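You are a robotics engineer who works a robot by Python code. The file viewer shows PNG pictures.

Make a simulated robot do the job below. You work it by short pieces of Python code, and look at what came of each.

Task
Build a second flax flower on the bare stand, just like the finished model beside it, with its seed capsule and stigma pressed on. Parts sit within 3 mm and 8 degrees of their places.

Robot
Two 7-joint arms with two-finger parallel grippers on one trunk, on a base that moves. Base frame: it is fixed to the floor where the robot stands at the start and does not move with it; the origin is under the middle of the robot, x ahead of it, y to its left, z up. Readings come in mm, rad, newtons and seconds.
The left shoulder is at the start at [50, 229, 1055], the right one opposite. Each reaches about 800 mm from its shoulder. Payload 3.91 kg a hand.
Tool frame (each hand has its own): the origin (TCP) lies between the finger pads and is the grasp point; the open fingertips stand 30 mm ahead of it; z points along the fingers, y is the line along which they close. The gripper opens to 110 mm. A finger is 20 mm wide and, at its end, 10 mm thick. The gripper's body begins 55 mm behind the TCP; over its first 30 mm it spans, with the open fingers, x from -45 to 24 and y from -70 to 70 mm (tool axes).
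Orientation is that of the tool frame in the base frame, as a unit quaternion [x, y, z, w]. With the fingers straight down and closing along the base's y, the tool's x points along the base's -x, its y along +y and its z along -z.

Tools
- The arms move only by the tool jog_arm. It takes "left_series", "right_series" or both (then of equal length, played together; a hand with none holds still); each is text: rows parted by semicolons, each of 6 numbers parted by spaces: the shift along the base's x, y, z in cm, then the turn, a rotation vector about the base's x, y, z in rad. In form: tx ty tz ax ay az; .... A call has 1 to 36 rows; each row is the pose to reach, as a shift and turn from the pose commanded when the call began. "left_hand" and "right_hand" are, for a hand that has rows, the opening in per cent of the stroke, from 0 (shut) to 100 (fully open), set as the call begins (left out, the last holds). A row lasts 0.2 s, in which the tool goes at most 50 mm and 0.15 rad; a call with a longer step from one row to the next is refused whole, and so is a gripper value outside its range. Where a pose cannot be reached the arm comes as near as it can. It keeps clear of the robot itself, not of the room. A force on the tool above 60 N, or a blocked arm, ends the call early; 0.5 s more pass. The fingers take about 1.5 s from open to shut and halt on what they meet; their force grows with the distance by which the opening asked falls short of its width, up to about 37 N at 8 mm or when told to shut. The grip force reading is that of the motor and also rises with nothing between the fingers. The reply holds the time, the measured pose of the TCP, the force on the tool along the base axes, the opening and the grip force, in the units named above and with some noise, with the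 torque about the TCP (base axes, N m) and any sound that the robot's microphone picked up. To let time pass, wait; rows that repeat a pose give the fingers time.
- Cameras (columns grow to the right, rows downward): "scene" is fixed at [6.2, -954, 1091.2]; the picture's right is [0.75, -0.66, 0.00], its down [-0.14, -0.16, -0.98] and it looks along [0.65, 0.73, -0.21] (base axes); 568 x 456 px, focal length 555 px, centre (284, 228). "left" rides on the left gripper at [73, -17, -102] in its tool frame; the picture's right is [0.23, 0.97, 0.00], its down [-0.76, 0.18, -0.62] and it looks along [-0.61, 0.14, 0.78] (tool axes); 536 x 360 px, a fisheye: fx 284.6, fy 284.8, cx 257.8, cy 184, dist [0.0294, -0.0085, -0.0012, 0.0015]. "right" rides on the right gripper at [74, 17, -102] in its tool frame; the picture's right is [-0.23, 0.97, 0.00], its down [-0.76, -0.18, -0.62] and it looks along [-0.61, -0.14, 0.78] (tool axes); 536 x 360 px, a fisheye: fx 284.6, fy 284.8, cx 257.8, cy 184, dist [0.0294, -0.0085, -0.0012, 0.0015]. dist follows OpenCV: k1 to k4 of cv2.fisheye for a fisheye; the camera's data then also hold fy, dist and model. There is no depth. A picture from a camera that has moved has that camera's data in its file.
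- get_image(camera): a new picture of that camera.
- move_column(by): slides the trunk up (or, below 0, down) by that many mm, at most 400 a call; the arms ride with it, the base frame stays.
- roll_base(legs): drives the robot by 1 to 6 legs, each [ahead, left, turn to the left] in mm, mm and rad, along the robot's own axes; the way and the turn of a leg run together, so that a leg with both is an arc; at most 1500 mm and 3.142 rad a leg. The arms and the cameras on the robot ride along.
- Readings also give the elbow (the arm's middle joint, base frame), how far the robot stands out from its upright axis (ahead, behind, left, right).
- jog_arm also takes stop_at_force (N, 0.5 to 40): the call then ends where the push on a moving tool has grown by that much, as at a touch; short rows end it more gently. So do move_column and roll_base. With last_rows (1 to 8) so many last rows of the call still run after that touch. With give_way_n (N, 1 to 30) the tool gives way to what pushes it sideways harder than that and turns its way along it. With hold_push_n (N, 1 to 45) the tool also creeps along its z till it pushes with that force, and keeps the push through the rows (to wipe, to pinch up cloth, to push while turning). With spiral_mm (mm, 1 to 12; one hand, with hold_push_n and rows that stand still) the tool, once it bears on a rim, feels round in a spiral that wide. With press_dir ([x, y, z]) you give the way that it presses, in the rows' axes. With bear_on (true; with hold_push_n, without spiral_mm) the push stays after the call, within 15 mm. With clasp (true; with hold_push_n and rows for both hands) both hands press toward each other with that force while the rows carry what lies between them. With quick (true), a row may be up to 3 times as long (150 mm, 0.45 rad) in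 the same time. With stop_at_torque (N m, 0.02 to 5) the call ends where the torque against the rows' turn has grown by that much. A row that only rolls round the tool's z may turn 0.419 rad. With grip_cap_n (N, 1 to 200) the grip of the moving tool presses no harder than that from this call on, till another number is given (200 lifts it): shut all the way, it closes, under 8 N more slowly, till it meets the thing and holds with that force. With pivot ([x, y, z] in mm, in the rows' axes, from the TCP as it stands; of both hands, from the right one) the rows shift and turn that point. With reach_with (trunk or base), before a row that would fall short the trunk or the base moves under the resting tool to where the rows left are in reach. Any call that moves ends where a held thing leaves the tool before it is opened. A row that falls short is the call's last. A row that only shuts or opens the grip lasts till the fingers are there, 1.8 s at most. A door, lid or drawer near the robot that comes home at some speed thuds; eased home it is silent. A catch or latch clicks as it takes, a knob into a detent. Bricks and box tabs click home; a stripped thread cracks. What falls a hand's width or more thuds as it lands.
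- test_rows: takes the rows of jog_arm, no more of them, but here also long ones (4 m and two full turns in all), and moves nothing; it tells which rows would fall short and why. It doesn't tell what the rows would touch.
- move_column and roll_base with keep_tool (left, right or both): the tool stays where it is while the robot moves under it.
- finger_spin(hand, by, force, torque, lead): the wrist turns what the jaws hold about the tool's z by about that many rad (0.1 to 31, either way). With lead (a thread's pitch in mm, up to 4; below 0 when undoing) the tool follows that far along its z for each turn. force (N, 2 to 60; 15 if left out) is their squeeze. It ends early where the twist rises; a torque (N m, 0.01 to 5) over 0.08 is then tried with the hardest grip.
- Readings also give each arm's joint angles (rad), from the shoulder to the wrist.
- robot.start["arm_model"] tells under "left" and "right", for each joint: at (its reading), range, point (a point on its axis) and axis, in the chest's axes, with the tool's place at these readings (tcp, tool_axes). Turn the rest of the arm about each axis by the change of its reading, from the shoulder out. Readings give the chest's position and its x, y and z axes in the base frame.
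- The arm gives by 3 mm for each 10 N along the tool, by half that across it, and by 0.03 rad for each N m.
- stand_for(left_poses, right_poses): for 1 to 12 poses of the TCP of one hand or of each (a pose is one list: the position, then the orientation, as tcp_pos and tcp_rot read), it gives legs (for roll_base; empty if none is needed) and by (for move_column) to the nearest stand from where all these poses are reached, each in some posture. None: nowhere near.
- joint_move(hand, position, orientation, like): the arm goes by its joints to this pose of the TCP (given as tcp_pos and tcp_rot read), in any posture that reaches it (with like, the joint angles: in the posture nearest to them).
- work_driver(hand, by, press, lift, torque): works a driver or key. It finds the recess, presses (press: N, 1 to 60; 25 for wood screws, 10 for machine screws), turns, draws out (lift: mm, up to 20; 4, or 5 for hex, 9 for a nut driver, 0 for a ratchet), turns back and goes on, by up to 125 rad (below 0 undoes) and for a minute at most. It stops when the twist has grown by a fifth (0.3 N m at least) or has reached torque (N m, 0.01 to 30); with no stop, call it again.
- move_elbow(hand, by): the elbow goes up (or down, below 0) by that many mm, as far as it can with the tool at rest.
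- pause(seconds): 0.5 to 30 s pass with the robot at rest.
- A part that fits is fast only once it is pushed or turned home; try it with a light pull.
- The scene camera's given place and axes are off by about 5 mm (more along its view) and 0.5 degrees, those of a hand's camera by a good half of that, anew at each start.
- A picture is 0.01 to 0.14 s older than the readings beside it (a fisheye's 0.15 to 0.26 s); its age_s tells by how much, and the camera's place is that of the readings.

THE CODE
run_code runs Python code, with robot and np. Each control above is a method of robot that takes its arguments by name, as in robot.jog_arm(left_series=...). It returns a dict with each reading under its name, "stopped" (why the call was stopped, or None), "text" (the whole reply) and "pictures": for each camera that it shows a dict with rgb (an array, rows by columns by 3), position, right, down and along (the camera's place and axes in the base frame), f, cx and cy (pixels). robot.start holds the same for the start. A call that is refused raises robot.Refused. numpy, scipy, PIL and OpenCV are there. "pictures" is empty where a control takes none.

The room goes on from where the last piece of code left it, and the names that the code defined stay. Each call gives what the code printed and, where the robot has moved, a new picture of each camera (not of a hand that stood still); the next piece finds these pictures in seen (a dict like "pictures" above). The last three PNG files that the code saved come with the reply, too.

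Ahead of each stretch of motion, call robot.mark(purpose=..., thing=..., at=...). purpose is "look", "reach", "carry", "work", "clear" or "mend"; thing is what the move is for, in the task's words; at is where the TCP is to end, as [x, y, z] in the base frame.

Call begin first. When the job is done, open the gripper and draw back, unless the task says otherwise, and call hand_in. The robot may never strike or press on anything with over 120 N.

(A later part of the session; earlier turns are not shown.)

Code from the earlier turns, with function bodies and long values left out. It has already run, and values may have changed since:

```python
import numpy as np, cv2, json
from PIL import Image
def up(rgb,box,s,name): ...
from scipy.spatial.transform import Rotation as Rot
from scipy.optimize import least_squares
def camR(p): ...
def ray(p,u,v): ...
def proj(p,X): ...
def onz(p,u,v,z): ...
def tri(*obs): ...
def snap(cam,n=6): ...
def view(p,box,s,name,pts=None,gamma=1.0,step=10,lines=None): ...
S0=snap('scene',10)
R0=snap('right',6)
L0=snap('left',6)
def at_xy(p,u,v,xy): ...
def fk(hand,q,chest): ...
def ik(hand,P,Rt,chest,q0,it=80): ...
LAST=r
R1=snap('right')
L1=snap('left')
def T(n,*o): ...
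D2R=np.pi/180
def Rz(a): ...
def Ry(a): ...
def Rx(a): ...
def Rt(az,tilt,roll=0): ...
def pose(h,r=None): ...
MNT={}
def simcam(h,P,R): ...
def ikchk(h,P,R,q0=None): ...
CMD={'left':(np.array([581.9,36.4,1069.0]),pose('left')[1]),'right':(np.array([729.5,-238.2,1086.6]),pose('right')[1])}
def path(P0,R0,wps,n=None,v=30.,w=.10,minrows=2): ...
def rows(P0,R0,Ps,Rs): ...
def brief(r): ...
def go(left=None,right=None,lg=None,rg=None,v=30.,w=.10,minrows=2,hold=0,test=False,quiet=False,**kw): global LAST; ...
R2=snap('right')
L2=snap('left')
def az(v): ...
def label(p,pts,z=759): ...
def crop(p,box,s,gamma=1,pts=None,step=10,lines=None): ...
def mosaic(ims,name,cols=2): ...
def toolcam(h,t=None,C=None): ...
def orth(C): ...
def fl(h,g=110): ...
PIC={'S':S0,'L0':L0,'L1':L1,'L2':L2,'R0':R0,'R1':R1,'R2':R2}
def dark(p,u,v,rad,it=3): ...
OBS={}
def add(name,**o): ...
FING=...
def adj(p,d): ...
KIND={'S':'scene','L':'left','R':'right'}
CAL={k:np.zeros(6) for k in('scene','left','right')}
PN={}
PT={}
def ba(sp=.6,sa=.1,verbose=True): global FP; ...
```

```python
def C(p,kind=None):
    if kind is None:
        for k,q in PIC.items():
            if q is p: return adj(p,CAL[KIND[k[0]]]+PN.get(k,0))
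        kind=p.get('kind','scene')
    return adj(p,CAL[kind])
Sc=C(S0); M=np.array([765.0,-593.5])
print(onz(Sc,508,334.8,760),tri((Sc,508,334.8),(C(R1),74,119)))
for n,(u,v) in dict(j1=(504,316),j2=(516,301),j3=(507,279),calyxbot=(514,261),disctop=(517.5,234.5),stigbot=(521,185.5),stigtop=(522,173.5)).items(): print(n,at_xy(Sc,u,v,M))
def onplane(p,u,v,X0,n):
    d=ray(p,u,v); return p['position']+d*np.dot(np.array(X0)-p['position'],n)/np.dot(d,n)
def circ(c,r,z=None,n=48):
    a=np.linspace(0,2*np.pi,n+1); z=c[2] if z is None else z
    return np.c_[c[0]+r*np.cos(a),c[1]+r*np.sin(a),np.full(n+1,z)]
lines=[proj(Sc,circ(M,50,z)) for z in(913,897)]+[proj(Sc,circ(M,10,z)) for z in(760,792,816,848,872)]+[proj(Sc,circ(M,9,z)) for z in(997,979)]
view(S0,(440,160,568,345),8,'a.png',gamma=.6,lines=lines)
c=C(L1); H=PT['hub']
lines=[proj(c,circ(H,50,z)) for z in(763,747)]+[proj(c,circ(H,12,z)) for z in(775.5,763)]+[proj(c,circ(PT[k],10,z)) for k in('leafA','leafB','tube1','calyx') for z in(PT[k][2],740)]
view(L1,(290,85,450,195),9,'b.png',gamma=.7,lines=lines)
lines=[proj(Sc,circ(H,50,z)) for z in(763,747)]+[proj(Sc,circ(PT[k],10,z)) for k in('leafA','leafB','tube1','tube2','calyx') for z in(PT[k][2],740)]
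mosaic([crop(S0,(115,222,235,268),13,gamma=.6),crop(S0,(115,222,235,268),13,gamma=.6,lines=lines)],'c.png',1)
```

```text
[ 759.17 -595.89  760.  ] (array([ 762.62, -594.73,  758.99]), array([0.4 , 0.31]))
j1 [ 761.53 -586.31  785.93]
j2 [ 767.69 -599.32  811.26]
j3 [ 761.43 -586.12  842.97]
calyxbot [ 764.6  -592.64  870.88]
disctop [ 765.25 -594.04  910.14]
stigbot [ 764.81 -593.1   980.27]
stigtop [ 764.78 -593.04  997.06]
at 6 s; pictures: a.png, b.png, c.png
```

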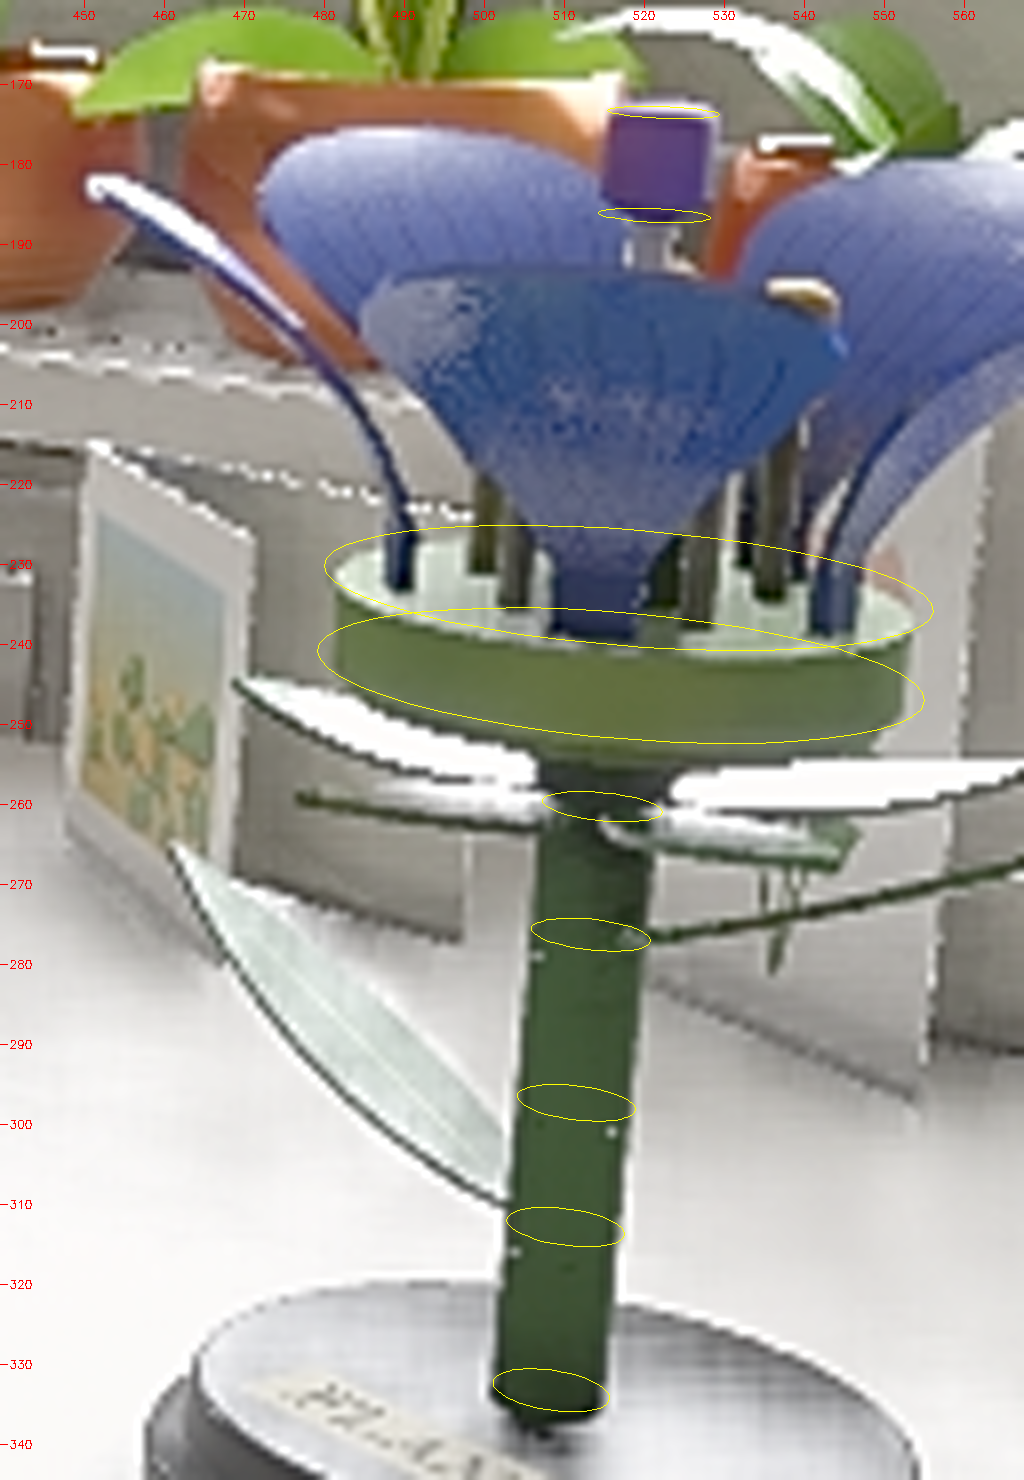

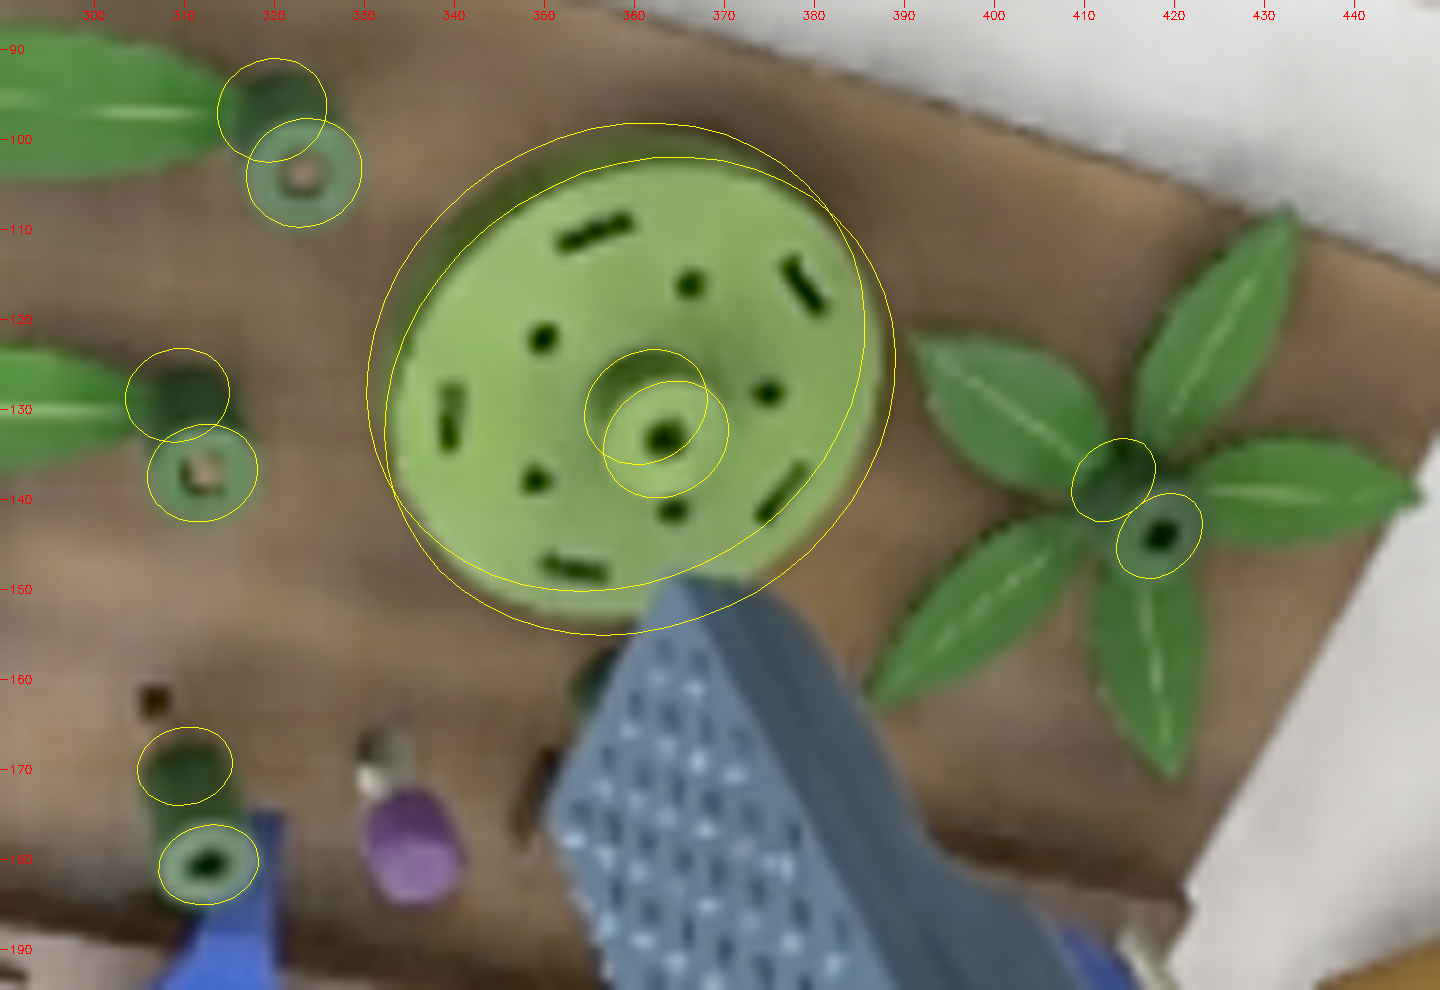

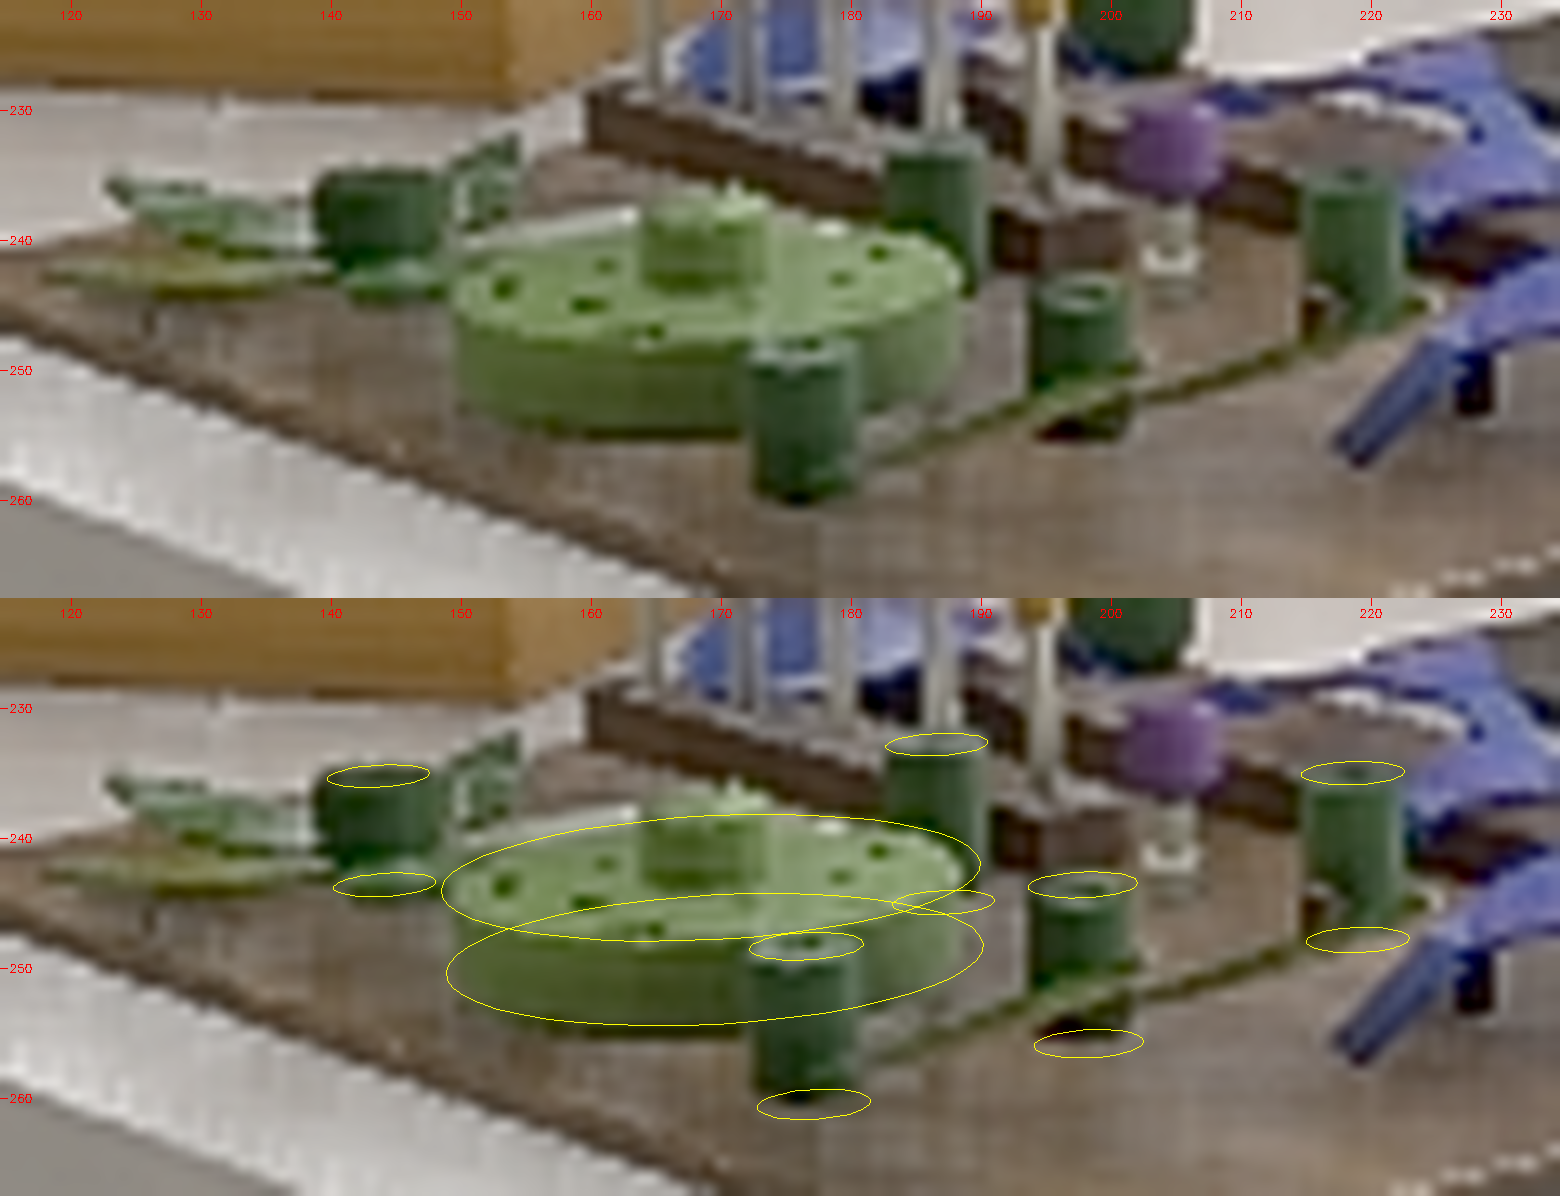

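```python
tc=adj(toolcam('left'),CAL['left'])
for uv in[(141,103),(122,125),(105,127),(62,186)]: print(uv,onplane(tc,*uv,[10,0,0],np.array([1.,0,0])),onplane(tc,*uv,[12,0,0],np.array([1.,0,0])))
c=C(L2)
for uv in[(262,76.5),(272.7,80),(250.3,103),(264.5,106.3)]: print('tab',onz(c,*uv,746),onz(c,*uv,760))
print('peg',onz(c,243.3,54,756),onz(C(L2),127,17,756),onz(c,185,33,756))
TT=42
def tcp(G,R,d=24): return np.array(G,float)-R[:,2]*d
q=None
ROD=np.array([706.2,-286.5])
for n,G,R in[('tube1',(787,182,763),Rt(10,TT)),('rodtop',(*ROD,965),Rt(-45,TT)),('rodbot',(*ROD,780),Rt(-45,TT)),('leafA',(646,150,761),Rt(75,TT)),('rodtop',(*ROD,965),Rt(-97,TT)),('rodbot',(*ROD,807),Rt(-97,TT)),('leafA',(646,150,761),Rt(90,TT)),('leafB',(706,152,761),Rt(85,TT)),('rodtop',(*ROD,965),Rt(-82,TT)),('rodbot',(*ROD,807),Rt(-82,TT)),('vert',(*ROD,965),Rt(-40,0)),('vert',(*ROD,1030),Rt(-40,0))]:
    o=ikchk('left',tcp(G,R),R,q); q=o[0]; print(n,o)
view(L1,(40,90,180,230),7,'a.png',gamma=.6)
```

```text
(141, 103) [ 10.   -64.32  26.99] [ 12.   -62.85  22.88]
(122, 125) [ 10.   -64.41   2.89] [ 12.   -62.94  -0.44]
(105, 127) [ 10.   -70.86  -0.96] [ 12.   -69.19  -4.16]
(62, 186) [ 10.   -68.96 -40.06] [ 12.   -67.35 -42.01]
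tab [790.29 194.59 746.  ] [782.13 191.89 760.  ]
tab [789.57 205.2  746.  ] [781.46 201.86 760.  ]
tab [824.03 196.24 746.  ] [813.85 193.44 760.  ]
tab [821.77 210.83 746.  ] [811.72 207.15 760.  ]
peg [770.03 169.27 756.  ] [769.58  63.74 756.  ] [769.2  116.82 756.  ]
tube1 (array([ 1.39,  1.22, -1.88,  2.27, -2.73,  1.15, -1.55]), np.float64(0.0), np.float64(0.0), array([ 505.98,  402.89, 1024.04]))
rodtop (array([ 1.75,  0.01, -1.47,  1.92, -2.05,  1.32, -1.93]), np.float64(0.0), np.float64(0.0), array([ 690.1 ,  102.69, 1108.77]))
rodbot (array([ 1.44, -0.01, -1.84,  1.88, -2.52,  1.13, -1.74]), np.float64(0.0), np.float64(0.0), array([ 691.31,   94.61, 1007.01]))
leafA (array([ 1.77,  0.49, -2.32,  2.32, -1.9 ,  1.71,  0.03]), np.float64(0.0), np.float64(0.0), array([ 662.74,  250.99, 1093.95]))
rodtop (array([ 2.13,  0.13, -1.89,  2.05, -1.9 ,  0.4 , -2.35]), np.float64(56.9), np.float64(0.274), array([ 651.32,  139.59, 1211.11]))
rodbot (array([ 1.79,  0.06, -2.09,  1.85, -1.96,  0.3 , -2.65]), np.float64(24.8), np.float64(0.134), array([ 690.24,  119.58, 1110.14]))
leafA (array([ 1.79,  0.06, -2.09,  1.85, -1.96,  0.3 , -2.65]), np.float64(410.2), np.float64(3.123), array([ 690.24,  119.58, 1110.14]))
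leafB (array([ 1.79,  0.06, -2.09,  1.85, -1.96,  0.3 , -2.65]), np.float64(411.1), np.float64(3.073), array([ 690.24,  119.58, 1110.14]))
rodtop (array([ 1.93,  0.18, -1.7 ,  1.82, -1.41,  0.71, -2.89]), np.float64(0.0), np.float64(0.0), array([ 674.66,  153.67, 1159.07]))
rodbot (array([ 1.72,  0.09, -1.99,  1.81, -1.89,  0.45, -2.63]), np.float64(0.0), np.float64(0.0), array([ 693.12,  129.04, 1090.28]))
vert (array([ 2.11, -0.31, -1.77,  1.16, -0.96,  1.47, -2.45]), np.float64(0.0), np.float64(0.0), array([ 635.47,    5.11, 1197.46]))
vert (array([ 2.19, -0.33, -1.69,  1.03, -0.9 ,  1.61, -2.51]), np.float64(0.0), np.float64(0.0), array([ 619.65,    0.28, 1218.59]))
at 6 s; pictures: a.png
```

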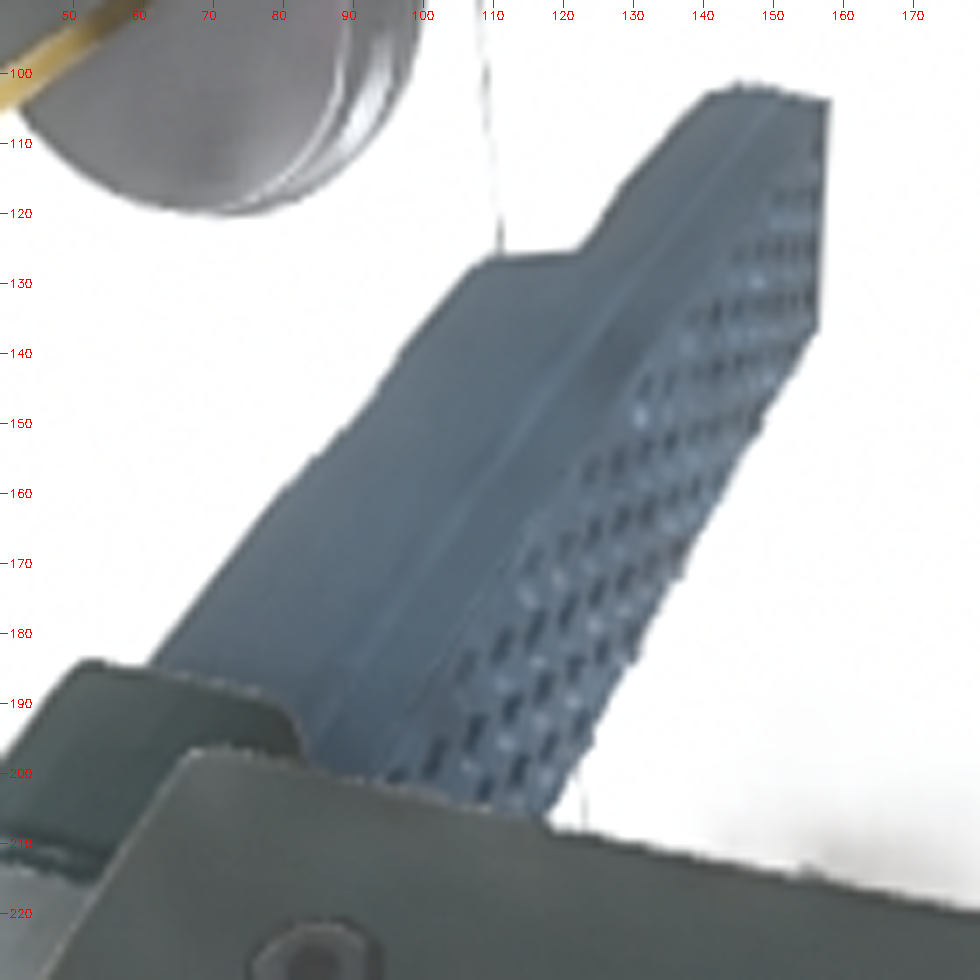

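```python
_snap0=snap
def snap(cam,n=5):
    p=_snap0(cam,n); p['kind']=cam; return p
MS={'left':[],'right':[]}
def camtcp(p):
    h=p['kind']; t,Cm=MNT[h]; R=orth(camR(p).T@Cm); return p['position']-R@t,R
def shot(h,name=None):
    p=snap(h)
    if name: PIC[name]=p
    P,R=camtcp(p); Pr,Rr=pose(h)
    MS[h].append((Rr.T@(p['position']-Pr),Rot.from_matrix(R.T@Rr).as_rotvec(degrees=True)))
    print(h,'cam-tcp',P,'vs cmd',P-CMD[h][0],Rot.from_matrix(R@CMD[h][1].T).as_rotvec(degrees=True))
    p['tcp']=(P,R); p['gap']=LAST[h+'_finger_gap']
    return p
def cyl(c,X,r,z0,z1): return [proj(c,circ(X,r,z0)),proj(c,circ(X,r,z1))]
R=Rt(20,TT); G=np.array([787,182.2,764.]); d=Rz(20)@[1,0,0]
pre=tcp(G,R)+[0,0,36]-14*d
robot.mark(purpose="reach",thing="first plain stem piece",at=list(tcp(G,R)))
r=go(left=[(pre,R)],lg=32,v=20,w=.08)
L3=shot('left','L3'); c=C(L3)
view(L3,(150,20,370,220),6,'a.png',gamma=.7,lines=cyl(c,PT['tube1'],9.5,743,773.3)+cyl(c,PT['stigma'],9,765,783))
```

```text
left pos [759.1 171.9 819.9] err [ 0.35 -0.02  2.06] rot err [ 0.01 -0.02  0.24] F [0.3, -0.1, 0.4] gap 31.7 grip 0.0 q [ 1.44  1.15 -1.83  2.34 -2.63  1.4  -1.41] elbow [523.8, 393.5, 1034.1]
right pos [ 721.6 -592.3 1076.3] err [ 1.6 -0.3  0.3] rot err [ 0.    0.   -0.29] F [0.5, -0.1, 0.0] gap 109.9 grip 0.0 q [ 2.49  1.3  -2.04  1.52 -1.35  2.01 -2.48] elbow [453.8, -632.7, 1134.9]
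stopped: None | chest [333.7, -111.2, 1059.1] | t 7.7 {"left joints allow a turn about the tool's z of": [1.92, -5.061]}
left cam-tcp [757.65 170.56 818.04] vs cmd [-1.1  -1.36  0.21] [-0.06  0.04  0.02]
at 8 s; pictures: scene, left, a.png
```

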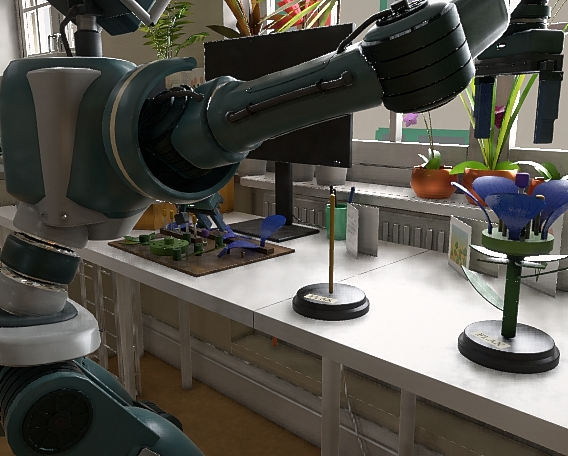

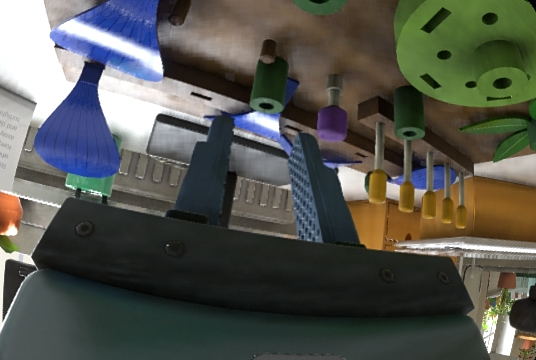

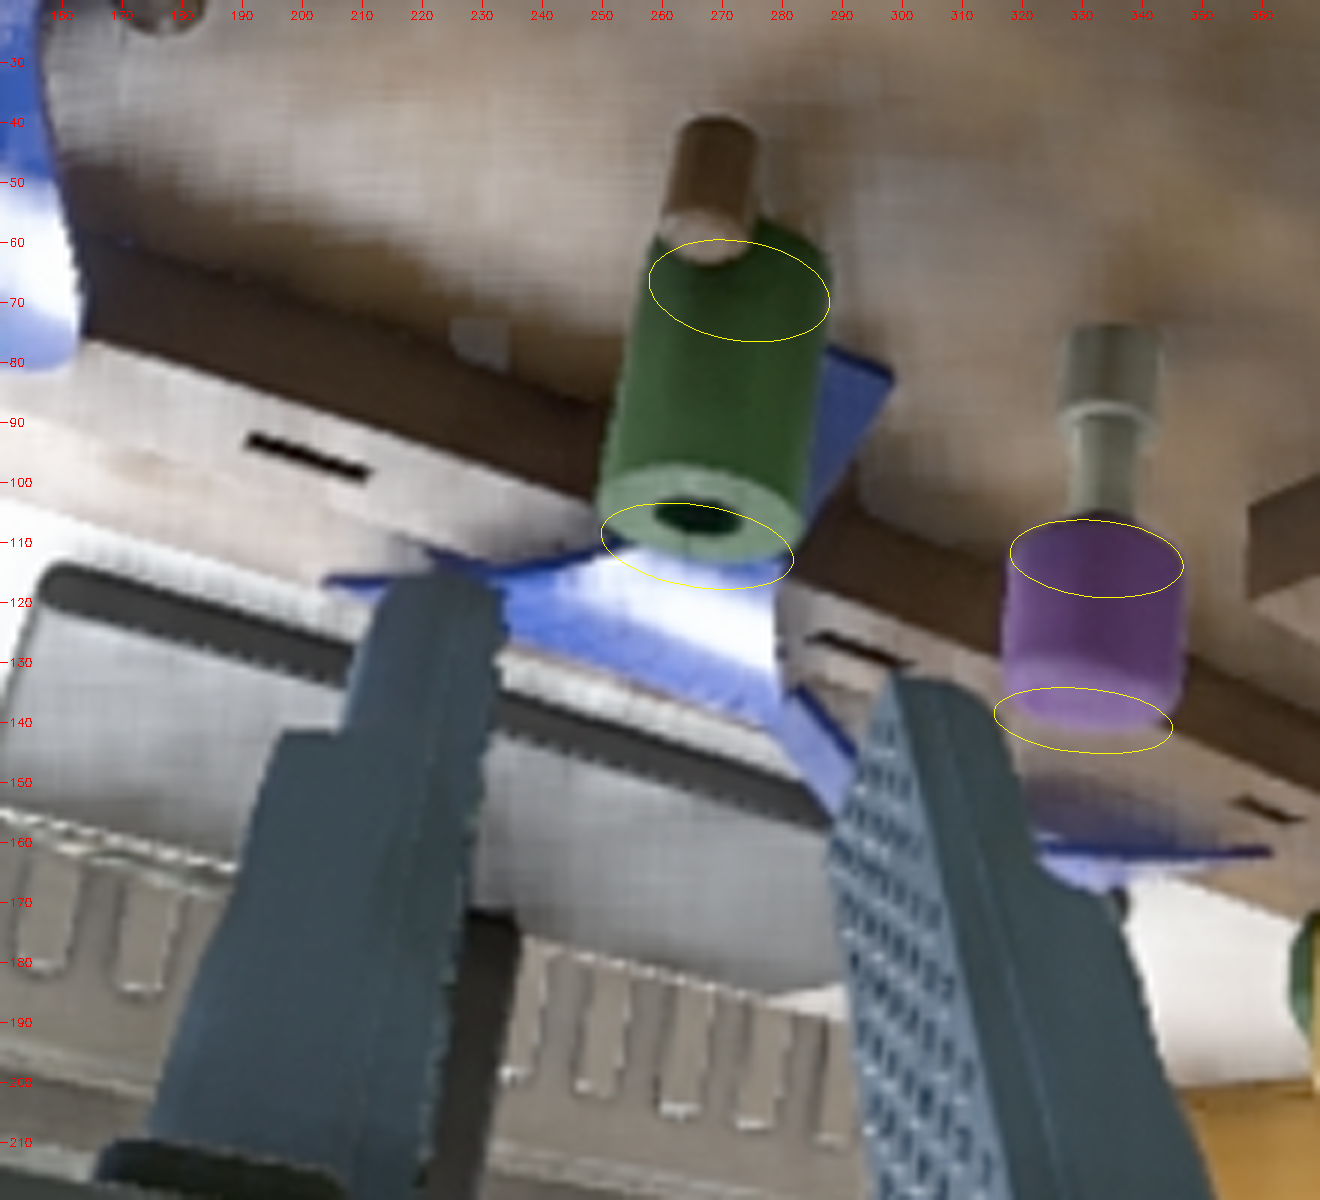

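```python
c=C(L3)
for n in('tube2','hub','dh1','dh2','dh3','dh4','dh5','ds3','ds4','ds5','leafB','sep1','sep2','an1'): print(n,proj(c,PT[n]))
view(L3,(360,0,536,230),7,'a.png',gamma=.7)
```

```text
tube2 [408.23 137.66]
hub [499.55  91.23]
dh1 [491.01  29.33]
dh2 [544.4   50.13]
dh3 [523.33  85.02]
dh4 [470.54  93.  ]
dh5 [443.7   63.08]
ds3 [497.98 106.28]
ds4 [430.49  91.67]
ds5 [435.32  29.88]
leafB [317.16   2.56]
sep1 [458.31 135.19]
sep2 [492.05 166.51]
an1 [373.37 202.42]
at 8 s; pictures: a.png
```

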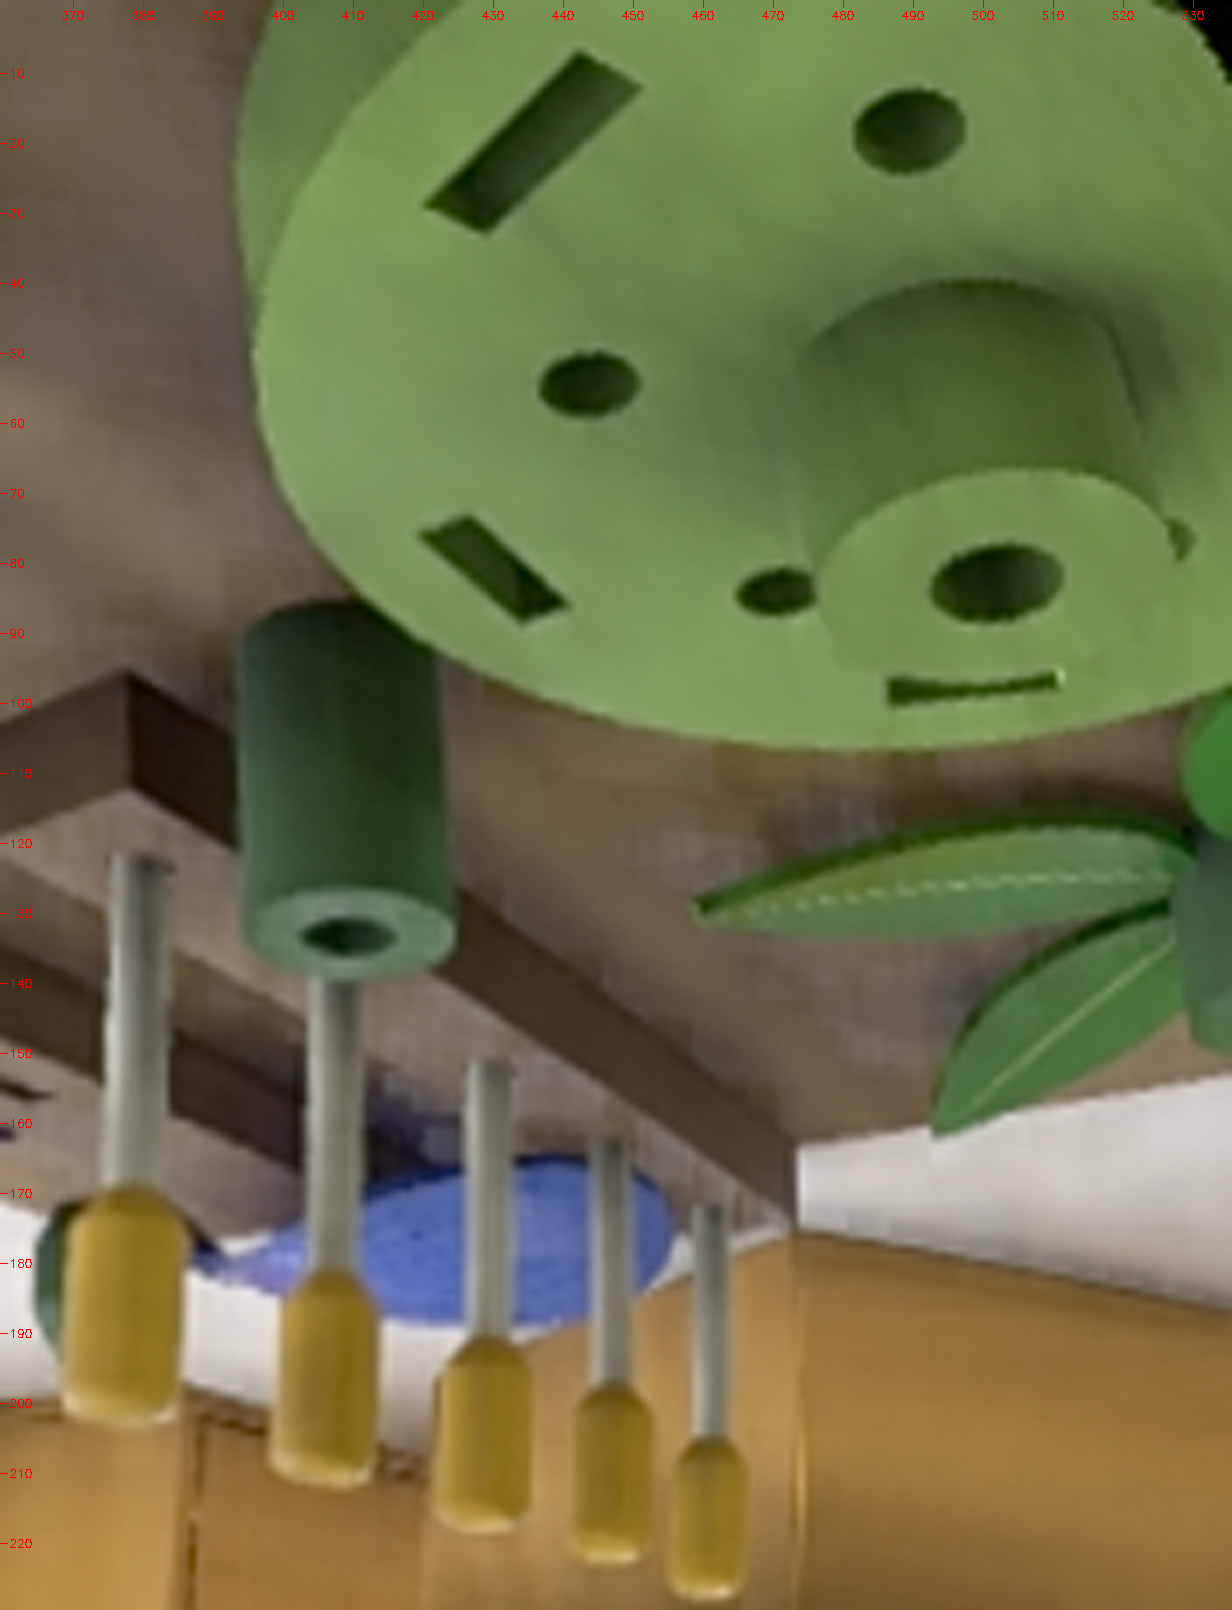

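```python
for n,uv in dict(tube1=(266,105.5),slot2=(201.2,95.7),slot3=(293,128),slot4=(361,154.5),tube2=(409.2,133.2),hub=(501.8,82.8),dh1=(489.4,18.3),dh5=(443.7,54.4),dh4=(470.8,84),ds5=(435.7,20),ds4=(430.2,81),sep1=(458.8,129.5),sep2=(493,161.5),stigma=(331.5,135.5)).items(): add(n,L3=uv)
add('ds1',L1=(355.7,110.5)); add('ds3',L1=(376.5,139.3),L2=(399,24)); add('ds4',L1=(353.5,147.8),L2=(346,29.5),R0=(452,169.5),R1=(514,11.7));add('ds5',L1=(339.8,131),R0=(440,163.5))
ba(sp=.9,sa=.15)
for n,X in PT.items(): print(n,X)
```

```text
S rms 0.13 [] 
L0 rms 0.09 [] [ 0.13  0.28 -0.17  0.09 -0.04  0.06]
L1 rms 0.13 [] [-0.34  0.1  -0.24 -0.05  0.01  0.11]
L2 rms 0.11 [] [-0.02 -1.37  0.24 -0.06  0.05  0.1 ]
R0 rms 0.23 [] [ 0.15 -0.44  0.13 -0.03 -0.01 -0.1 ]
R1 rms 0.16 [] [ 0.14 -0.36 -0.2  -0.01 -0.01 -0.  ]
R2 rms 0.03 [] [ 0.04  0.5   0.15  0.06 -0.01 -0.01]
L3 rms 0.11 [] [-0.2   0.99  0.42 -0.06  0.04 -0.14]
left fingers [ 0.03  0.14  0.05 -0.35  0.07 -0.17 -0.12  0.38]
right fingers [-0.05  0.06  0.12  0.38  0.01 -0.08 -0.07 -0.3 ]
{'scene': array([-1.05,  1.82,  2.96, -0.02,  0.08, -0.2 ]), 'left': array([-0.85, -0.19,  3.81, -0.21,  0.11,  0.09]), 'right': array([ 1.28, -0.43,  0.04,  0.15, -0.1 ,  0.22])} [ 0.34 -0.02 -0.39] 30.98208849239046
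tube1 [787.6  182.09 770.71]
tube2 [743.54 262.44 770.45]
hub [673.52 230.19 773.41]
calyx [668.19 352.04 759.78]
dh1 [667.04 205.79 759.6 ]
dh2 [648.5  228.41 760.67]
dh3 [664.67 253.18 759.62]
dh4 [693.13 245.77 759.69]
dh5 [694.44 216.29 759.69]
ds1 [645.14 207.67 758.88]
ds2 [642.57 250.13 760.16]
ds3 [683.44 265.73 760.42]
ds4 [710.73 232.04 759.66]
ds5 [686.5  195.35 759.58]
slot2 [836.27 154.44 755.07]
slot3 [832.06 232.98 755.72]
slot4 [828.11 312.13 755.75]
bcNR [618.37  25.61 737.67]
bcFR [915.58  39.21 738.28]
bcNL [599.21 423.72 737.57]
rodfoot [ 706.4  -287.22  758.3 ]
rodtop [ 706.88 -286.67  938.06]
lab1 [ 669.65 -328.98  758.83]
lab2 [ 652.99 -269.15  758.6 ]
lab3 [ 673.65 -264.18  758.43]
lab4 [ 690.65 -323.79  758.21]
leafA [646.57 149.77 767.07]
leafB [706.01 151.62 767.99]
leafBtip [711.8   48.85 783.92]
mleaf1 [ 792.67 -494.44  836.37]
msepal [ 694.27 -574.    881.14]
mstig [ 765.94 -593.76  995.86]
sep1 [728.47 313.75 751.36]
sep2 [723.99 397.25 752.6 ]
sep3 [642.76 419.77 751.84]
sep4 [596.   348.76 751.45]
stigma [770.87 219.45 781.21]
an1 [773.5  267.98 809.57]
at 8 s; pictures: none, as the robot has not moved
```

```python
VAR={'left':1.0,'right':1.0}; MEAS=[]
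def upd(h,Pm,var):
    k=VAR[h]/(VAR[h]+var); CMD[h]=(CMD[h][0]+k*(np.array(Pm)-CMD[h][0]),CMD[h][1]); VAR[h]*=1-k
def truetcp(p):
    h=p['kind']; c=C(p); t=adj(toolcam(h),CAL[h]); R=orth(camR(c).T@camR(t)); return c['position']-R@t['position'],R
_go0=go
def go(left=None,right=None,**kw):
    r=_go0(left=left,right=right,**kw)
    if kw.get('test'): return r
    for h,x in(('left',left),('right',right)):
        if x is None: continue
        if r['stopped']: VAR[h]=.7
        else:
            VAR[h]+=.06
            if np.linalg.norm(r[h+'_contact_force'])<2: upd(h,r[h+'_tcp_pos'],.7)
    return r
print(truetcp(L3)[0],CMD['left'][0])
upd('left',LAST['left_tcp_pos'],.7); upd('left',truetcp(L3)[0],.4); print(CMD['left'][0])
R=Rt(20,TT); G=np.array([787.6,182.1,761.5])
r=go(left=[(tcp(G,R)+[0,0,14]-3*d,R),(tcp(G,R),R)],v=10)
L4=shot('left','L4'); c=C(L4)
view(L4,(170,60,350,220),7,'a.png',gamma=.7,lines=cyl(c,PT['tube1'],10,740.6,770.6))
```

```text
[758.21 170.71 818.85] [758.75 171.92 817.84]
[758.58 171.3  818.95]
left pos [773.  177.1 777.7] err [ 0.49  0.49 -1.64] rot err [-0.07  0.07  0.1 ] F [0.0, 0.3, -0.2] gap 31.7 grip 0.1 q [ 1.35  1.11 -1.86  2.23 -2.72  1.32 -1.38] elbow [531.5, 386.8, 1022.4]
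right pos [ 721.7 -592.4 1076.2] err [ 1.7 -0.4  0.2] rot err [ 0.    0.   -0.29] F [-0.4, -0.8, -0.2] gap 109.9 grip 0.1 q [ 2.49  1.3  -2.04  1.52 -1.35  2.01 -2.48] elbow [453.8, -632.7, 1134.9]
stopped: None | chest [333.8, -111.3, 1059.1] | t 9.1 {"left joints allow a turn about the tool's z of": [1.92, -4.712]}
left cam-tcp [773.38 176.7  776.65] vs cmd [ 0.74 -0.04 -2.24] [-0.12  0.11  0.06]
at 9 s; pictures: scene, left, a.png
```

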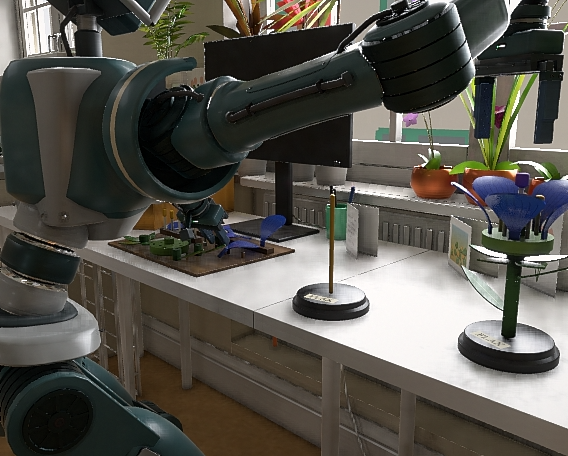

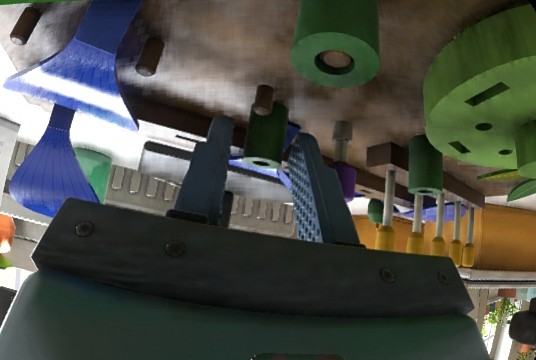

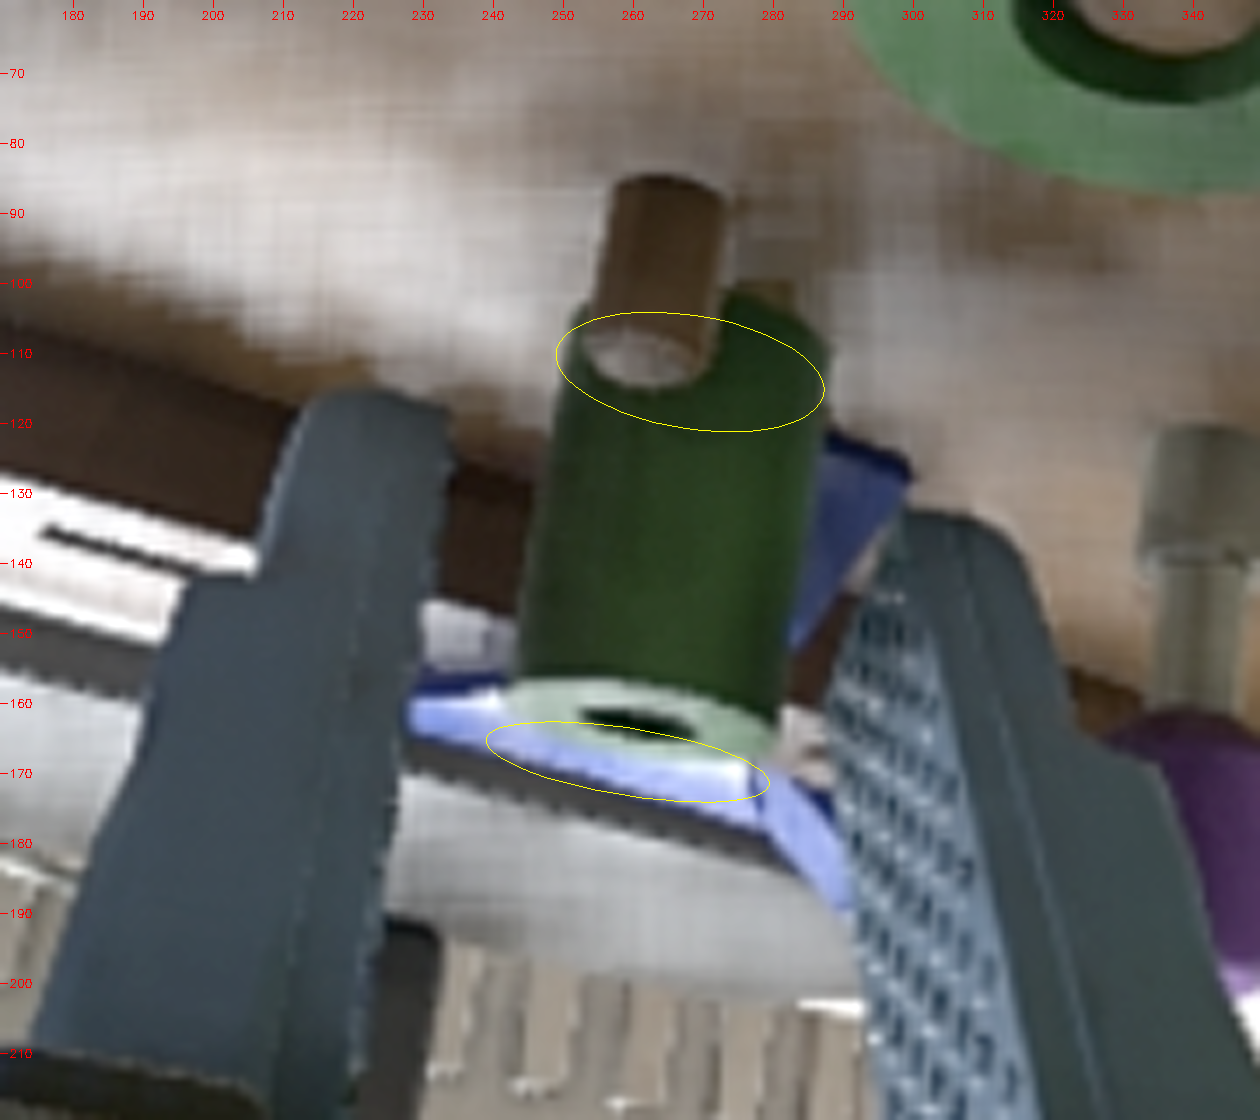

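```python
print(L4['age_s'],L3['age_s'])
r=robot.pause(seconds=0.5); LAST={**LAST,**r}; brief(r)
L4b=shot('left'); 
print(dark(L4,260.5,163,5),L4b['age_s'],L4['position'],L4b['position'])
g=lambda p:p['rgb'][20:130,100:450].astype(np.float32).mean(2)
print(cv2.phaseCorrelate(g(L4),g(L4b)))
c=C(L4b)
view(L4b,(170,60,350,220),7,'a.png',gamma=.7,lines=cyl(c,PT['tube1'],10,740.6,770.6))
```

```text
0.211 0.189
left pos [773.  177.1 777.8] err [ 0.36  0.36 -1.09] rot err [-0.01  0.08  0.24] F [0.5, 0.4, 0.1] gap 31.7 grip 0.2 q [ 1.35  1.11 -1.86  2.23 -2.72  1.32 -1.38] elbow [531.5, 386.8, 1022.4]
right pos [ 721.6 -592.5 1076.1] err [ 1.6 -0.5  0.1] rot err [ 0.    0.   -0.29] F [0.2, -0.4, 0.7] gap 109.9 grip 0.0 q [ 2.49  1.3  -2.04  1.52 -1.35  2.01 -2.48] elbow [453.8, -632.7, 1134.9]
stopped: None | chest [333.8, -111.3, 1059.1] | t 9.6 {'left_mean force': [0.2, 0.18, 0.08], 'right_mean force': [0.04, 0.23, -0.03]}
left cam-tcp [773.37 176.64 776.79] vs cmd [ 0.73 -0.1  -2.1 ] [-0.11  0.09  0.08]
(np.float64(260.68), np.float64(163.07)) 0.19 [664.5 117.5 803.8] [664.5 117.4 803.9]
((-0.3010770920295158, 0.08203847579614632), 0.2485974685351054)
at 10 s; pictures: scene, a.png
```

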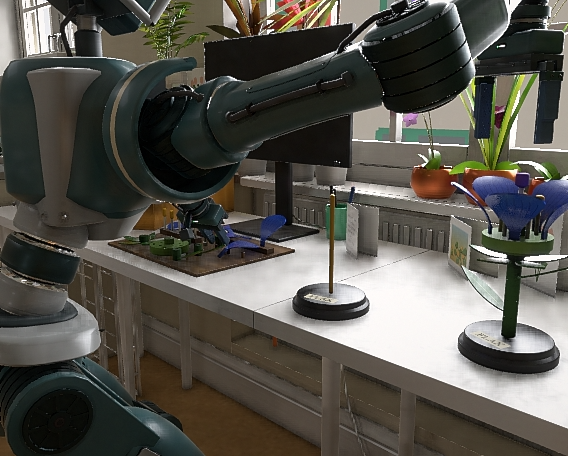

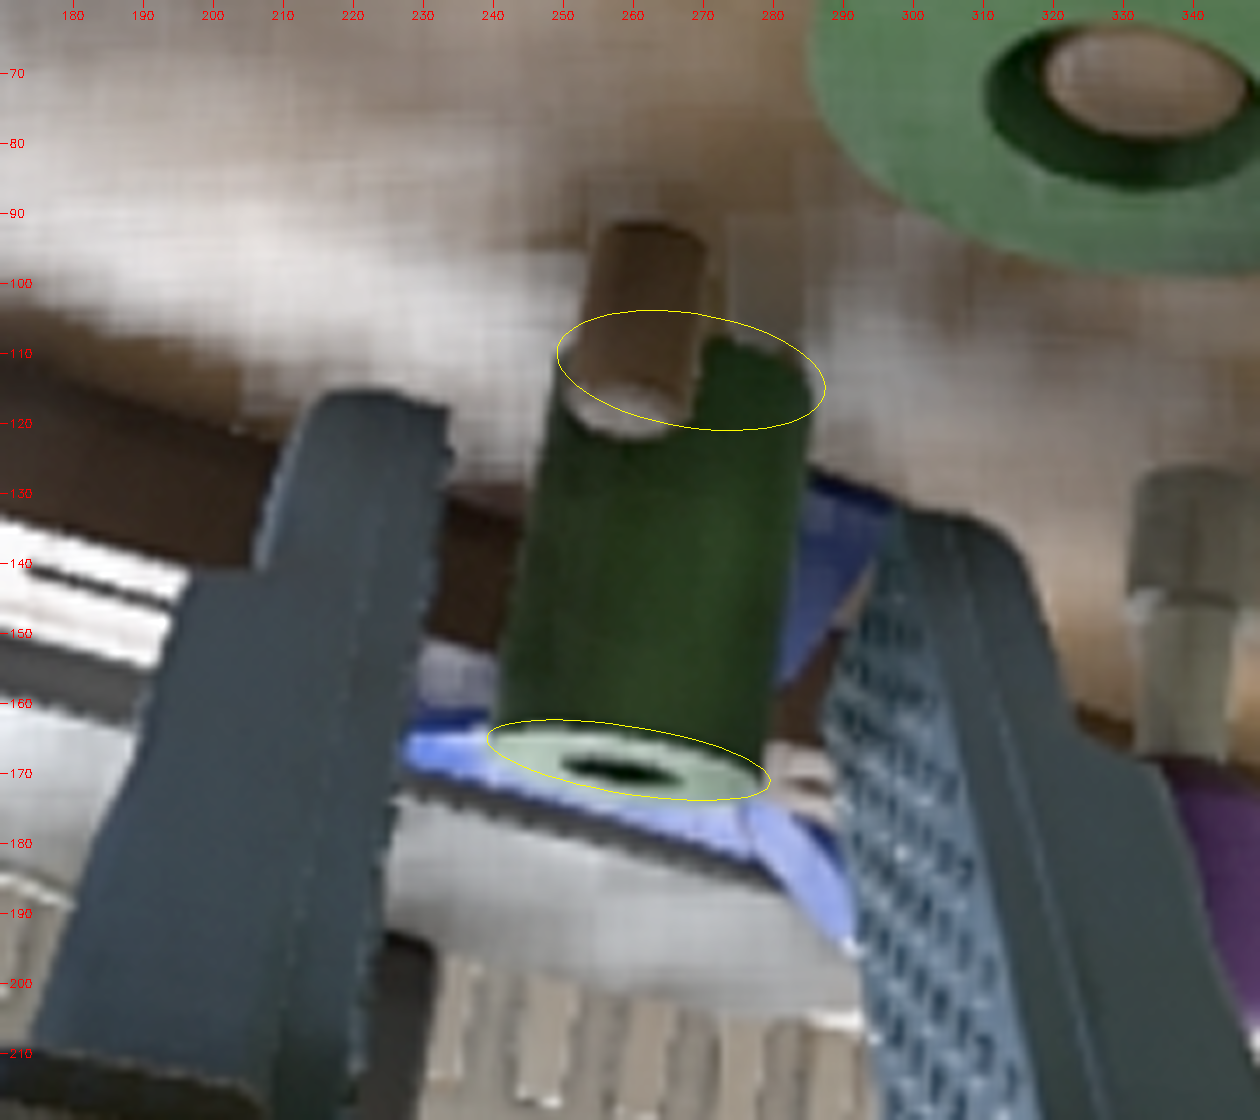

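```python
_shot0=shot
def shot(h,name=None,wait=True):
    global LAST
    if wait:
        r=robot.pause(seconds=0.5); LAST={**LAST,**r}
    return _shot0(h,name)
PIC['L4']=L4b; L4=L4b
robot.mark(purpose="reach",thing="first plain stem piece",at=list(CMD['left'][0]))
def grip(h,gap,cap=None,n=1):
    global LAST
    kw={h+'_series':'; '.join(['0 0 0 0 0 0']*n),h+'_hand':float(gap/1.1)}
    if cap: kw['grip_cap_n']=cap
    r=robot.jog_arm(**kw); LAST={**LAST,**r}; brief(r); return r
r=grip('left',0,20)
L5=shot('left'); c=C(L5)
mosaic([crop(L4,(280,0,536,200),4,gamma=.7,step=20),crop(L5,(190,80,330,200),7,gamma=.7,lines=cyl(c,PT['tube1'],10,740.6,770.6))],'a.png',1)
```

```text
left pos [772.9 177.  777.7] err [ 0.26  0.26 -1.19] rot err [0.02 0.13 0.12] F [0.1, -0.1, 0.3] gap 18.9 grip 17.4 q [ 1.35  1.11 -1.86  2.23 -2.72  1.32 -1.38] elbow [531.5, 386.8, 1022.4]
right pos [ 721.7 -592.4 1076.1] err [ 1.7 -0.4  0.1] rot err [ 0.    0.   -0.29] F [-0.7, 0.5, -0.9] gap 109.9 grip 0.0 q [ 2.49  1.3  -2.04  1.52 -1.35  2.01 -2.48] elbow [453.8, -632.7, 1134.9]
stopped: None | chest [333.8, -111.3, 1059.1] | t 10.7 {'left_mean force': [0.01, -0.01, -0.14], 'right_mean force': [-0.12, -0.07, -0.05], "left joints allow a turn about the tool's z of": [1.92, -4.712]}
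left cam-tcp [773.38 176.51 776.65] vs cmd [ 0.73 -0.23 -2.24] [-0.12  0.11  0.06]
at 11 s; pictures: scene, left, a.png
```

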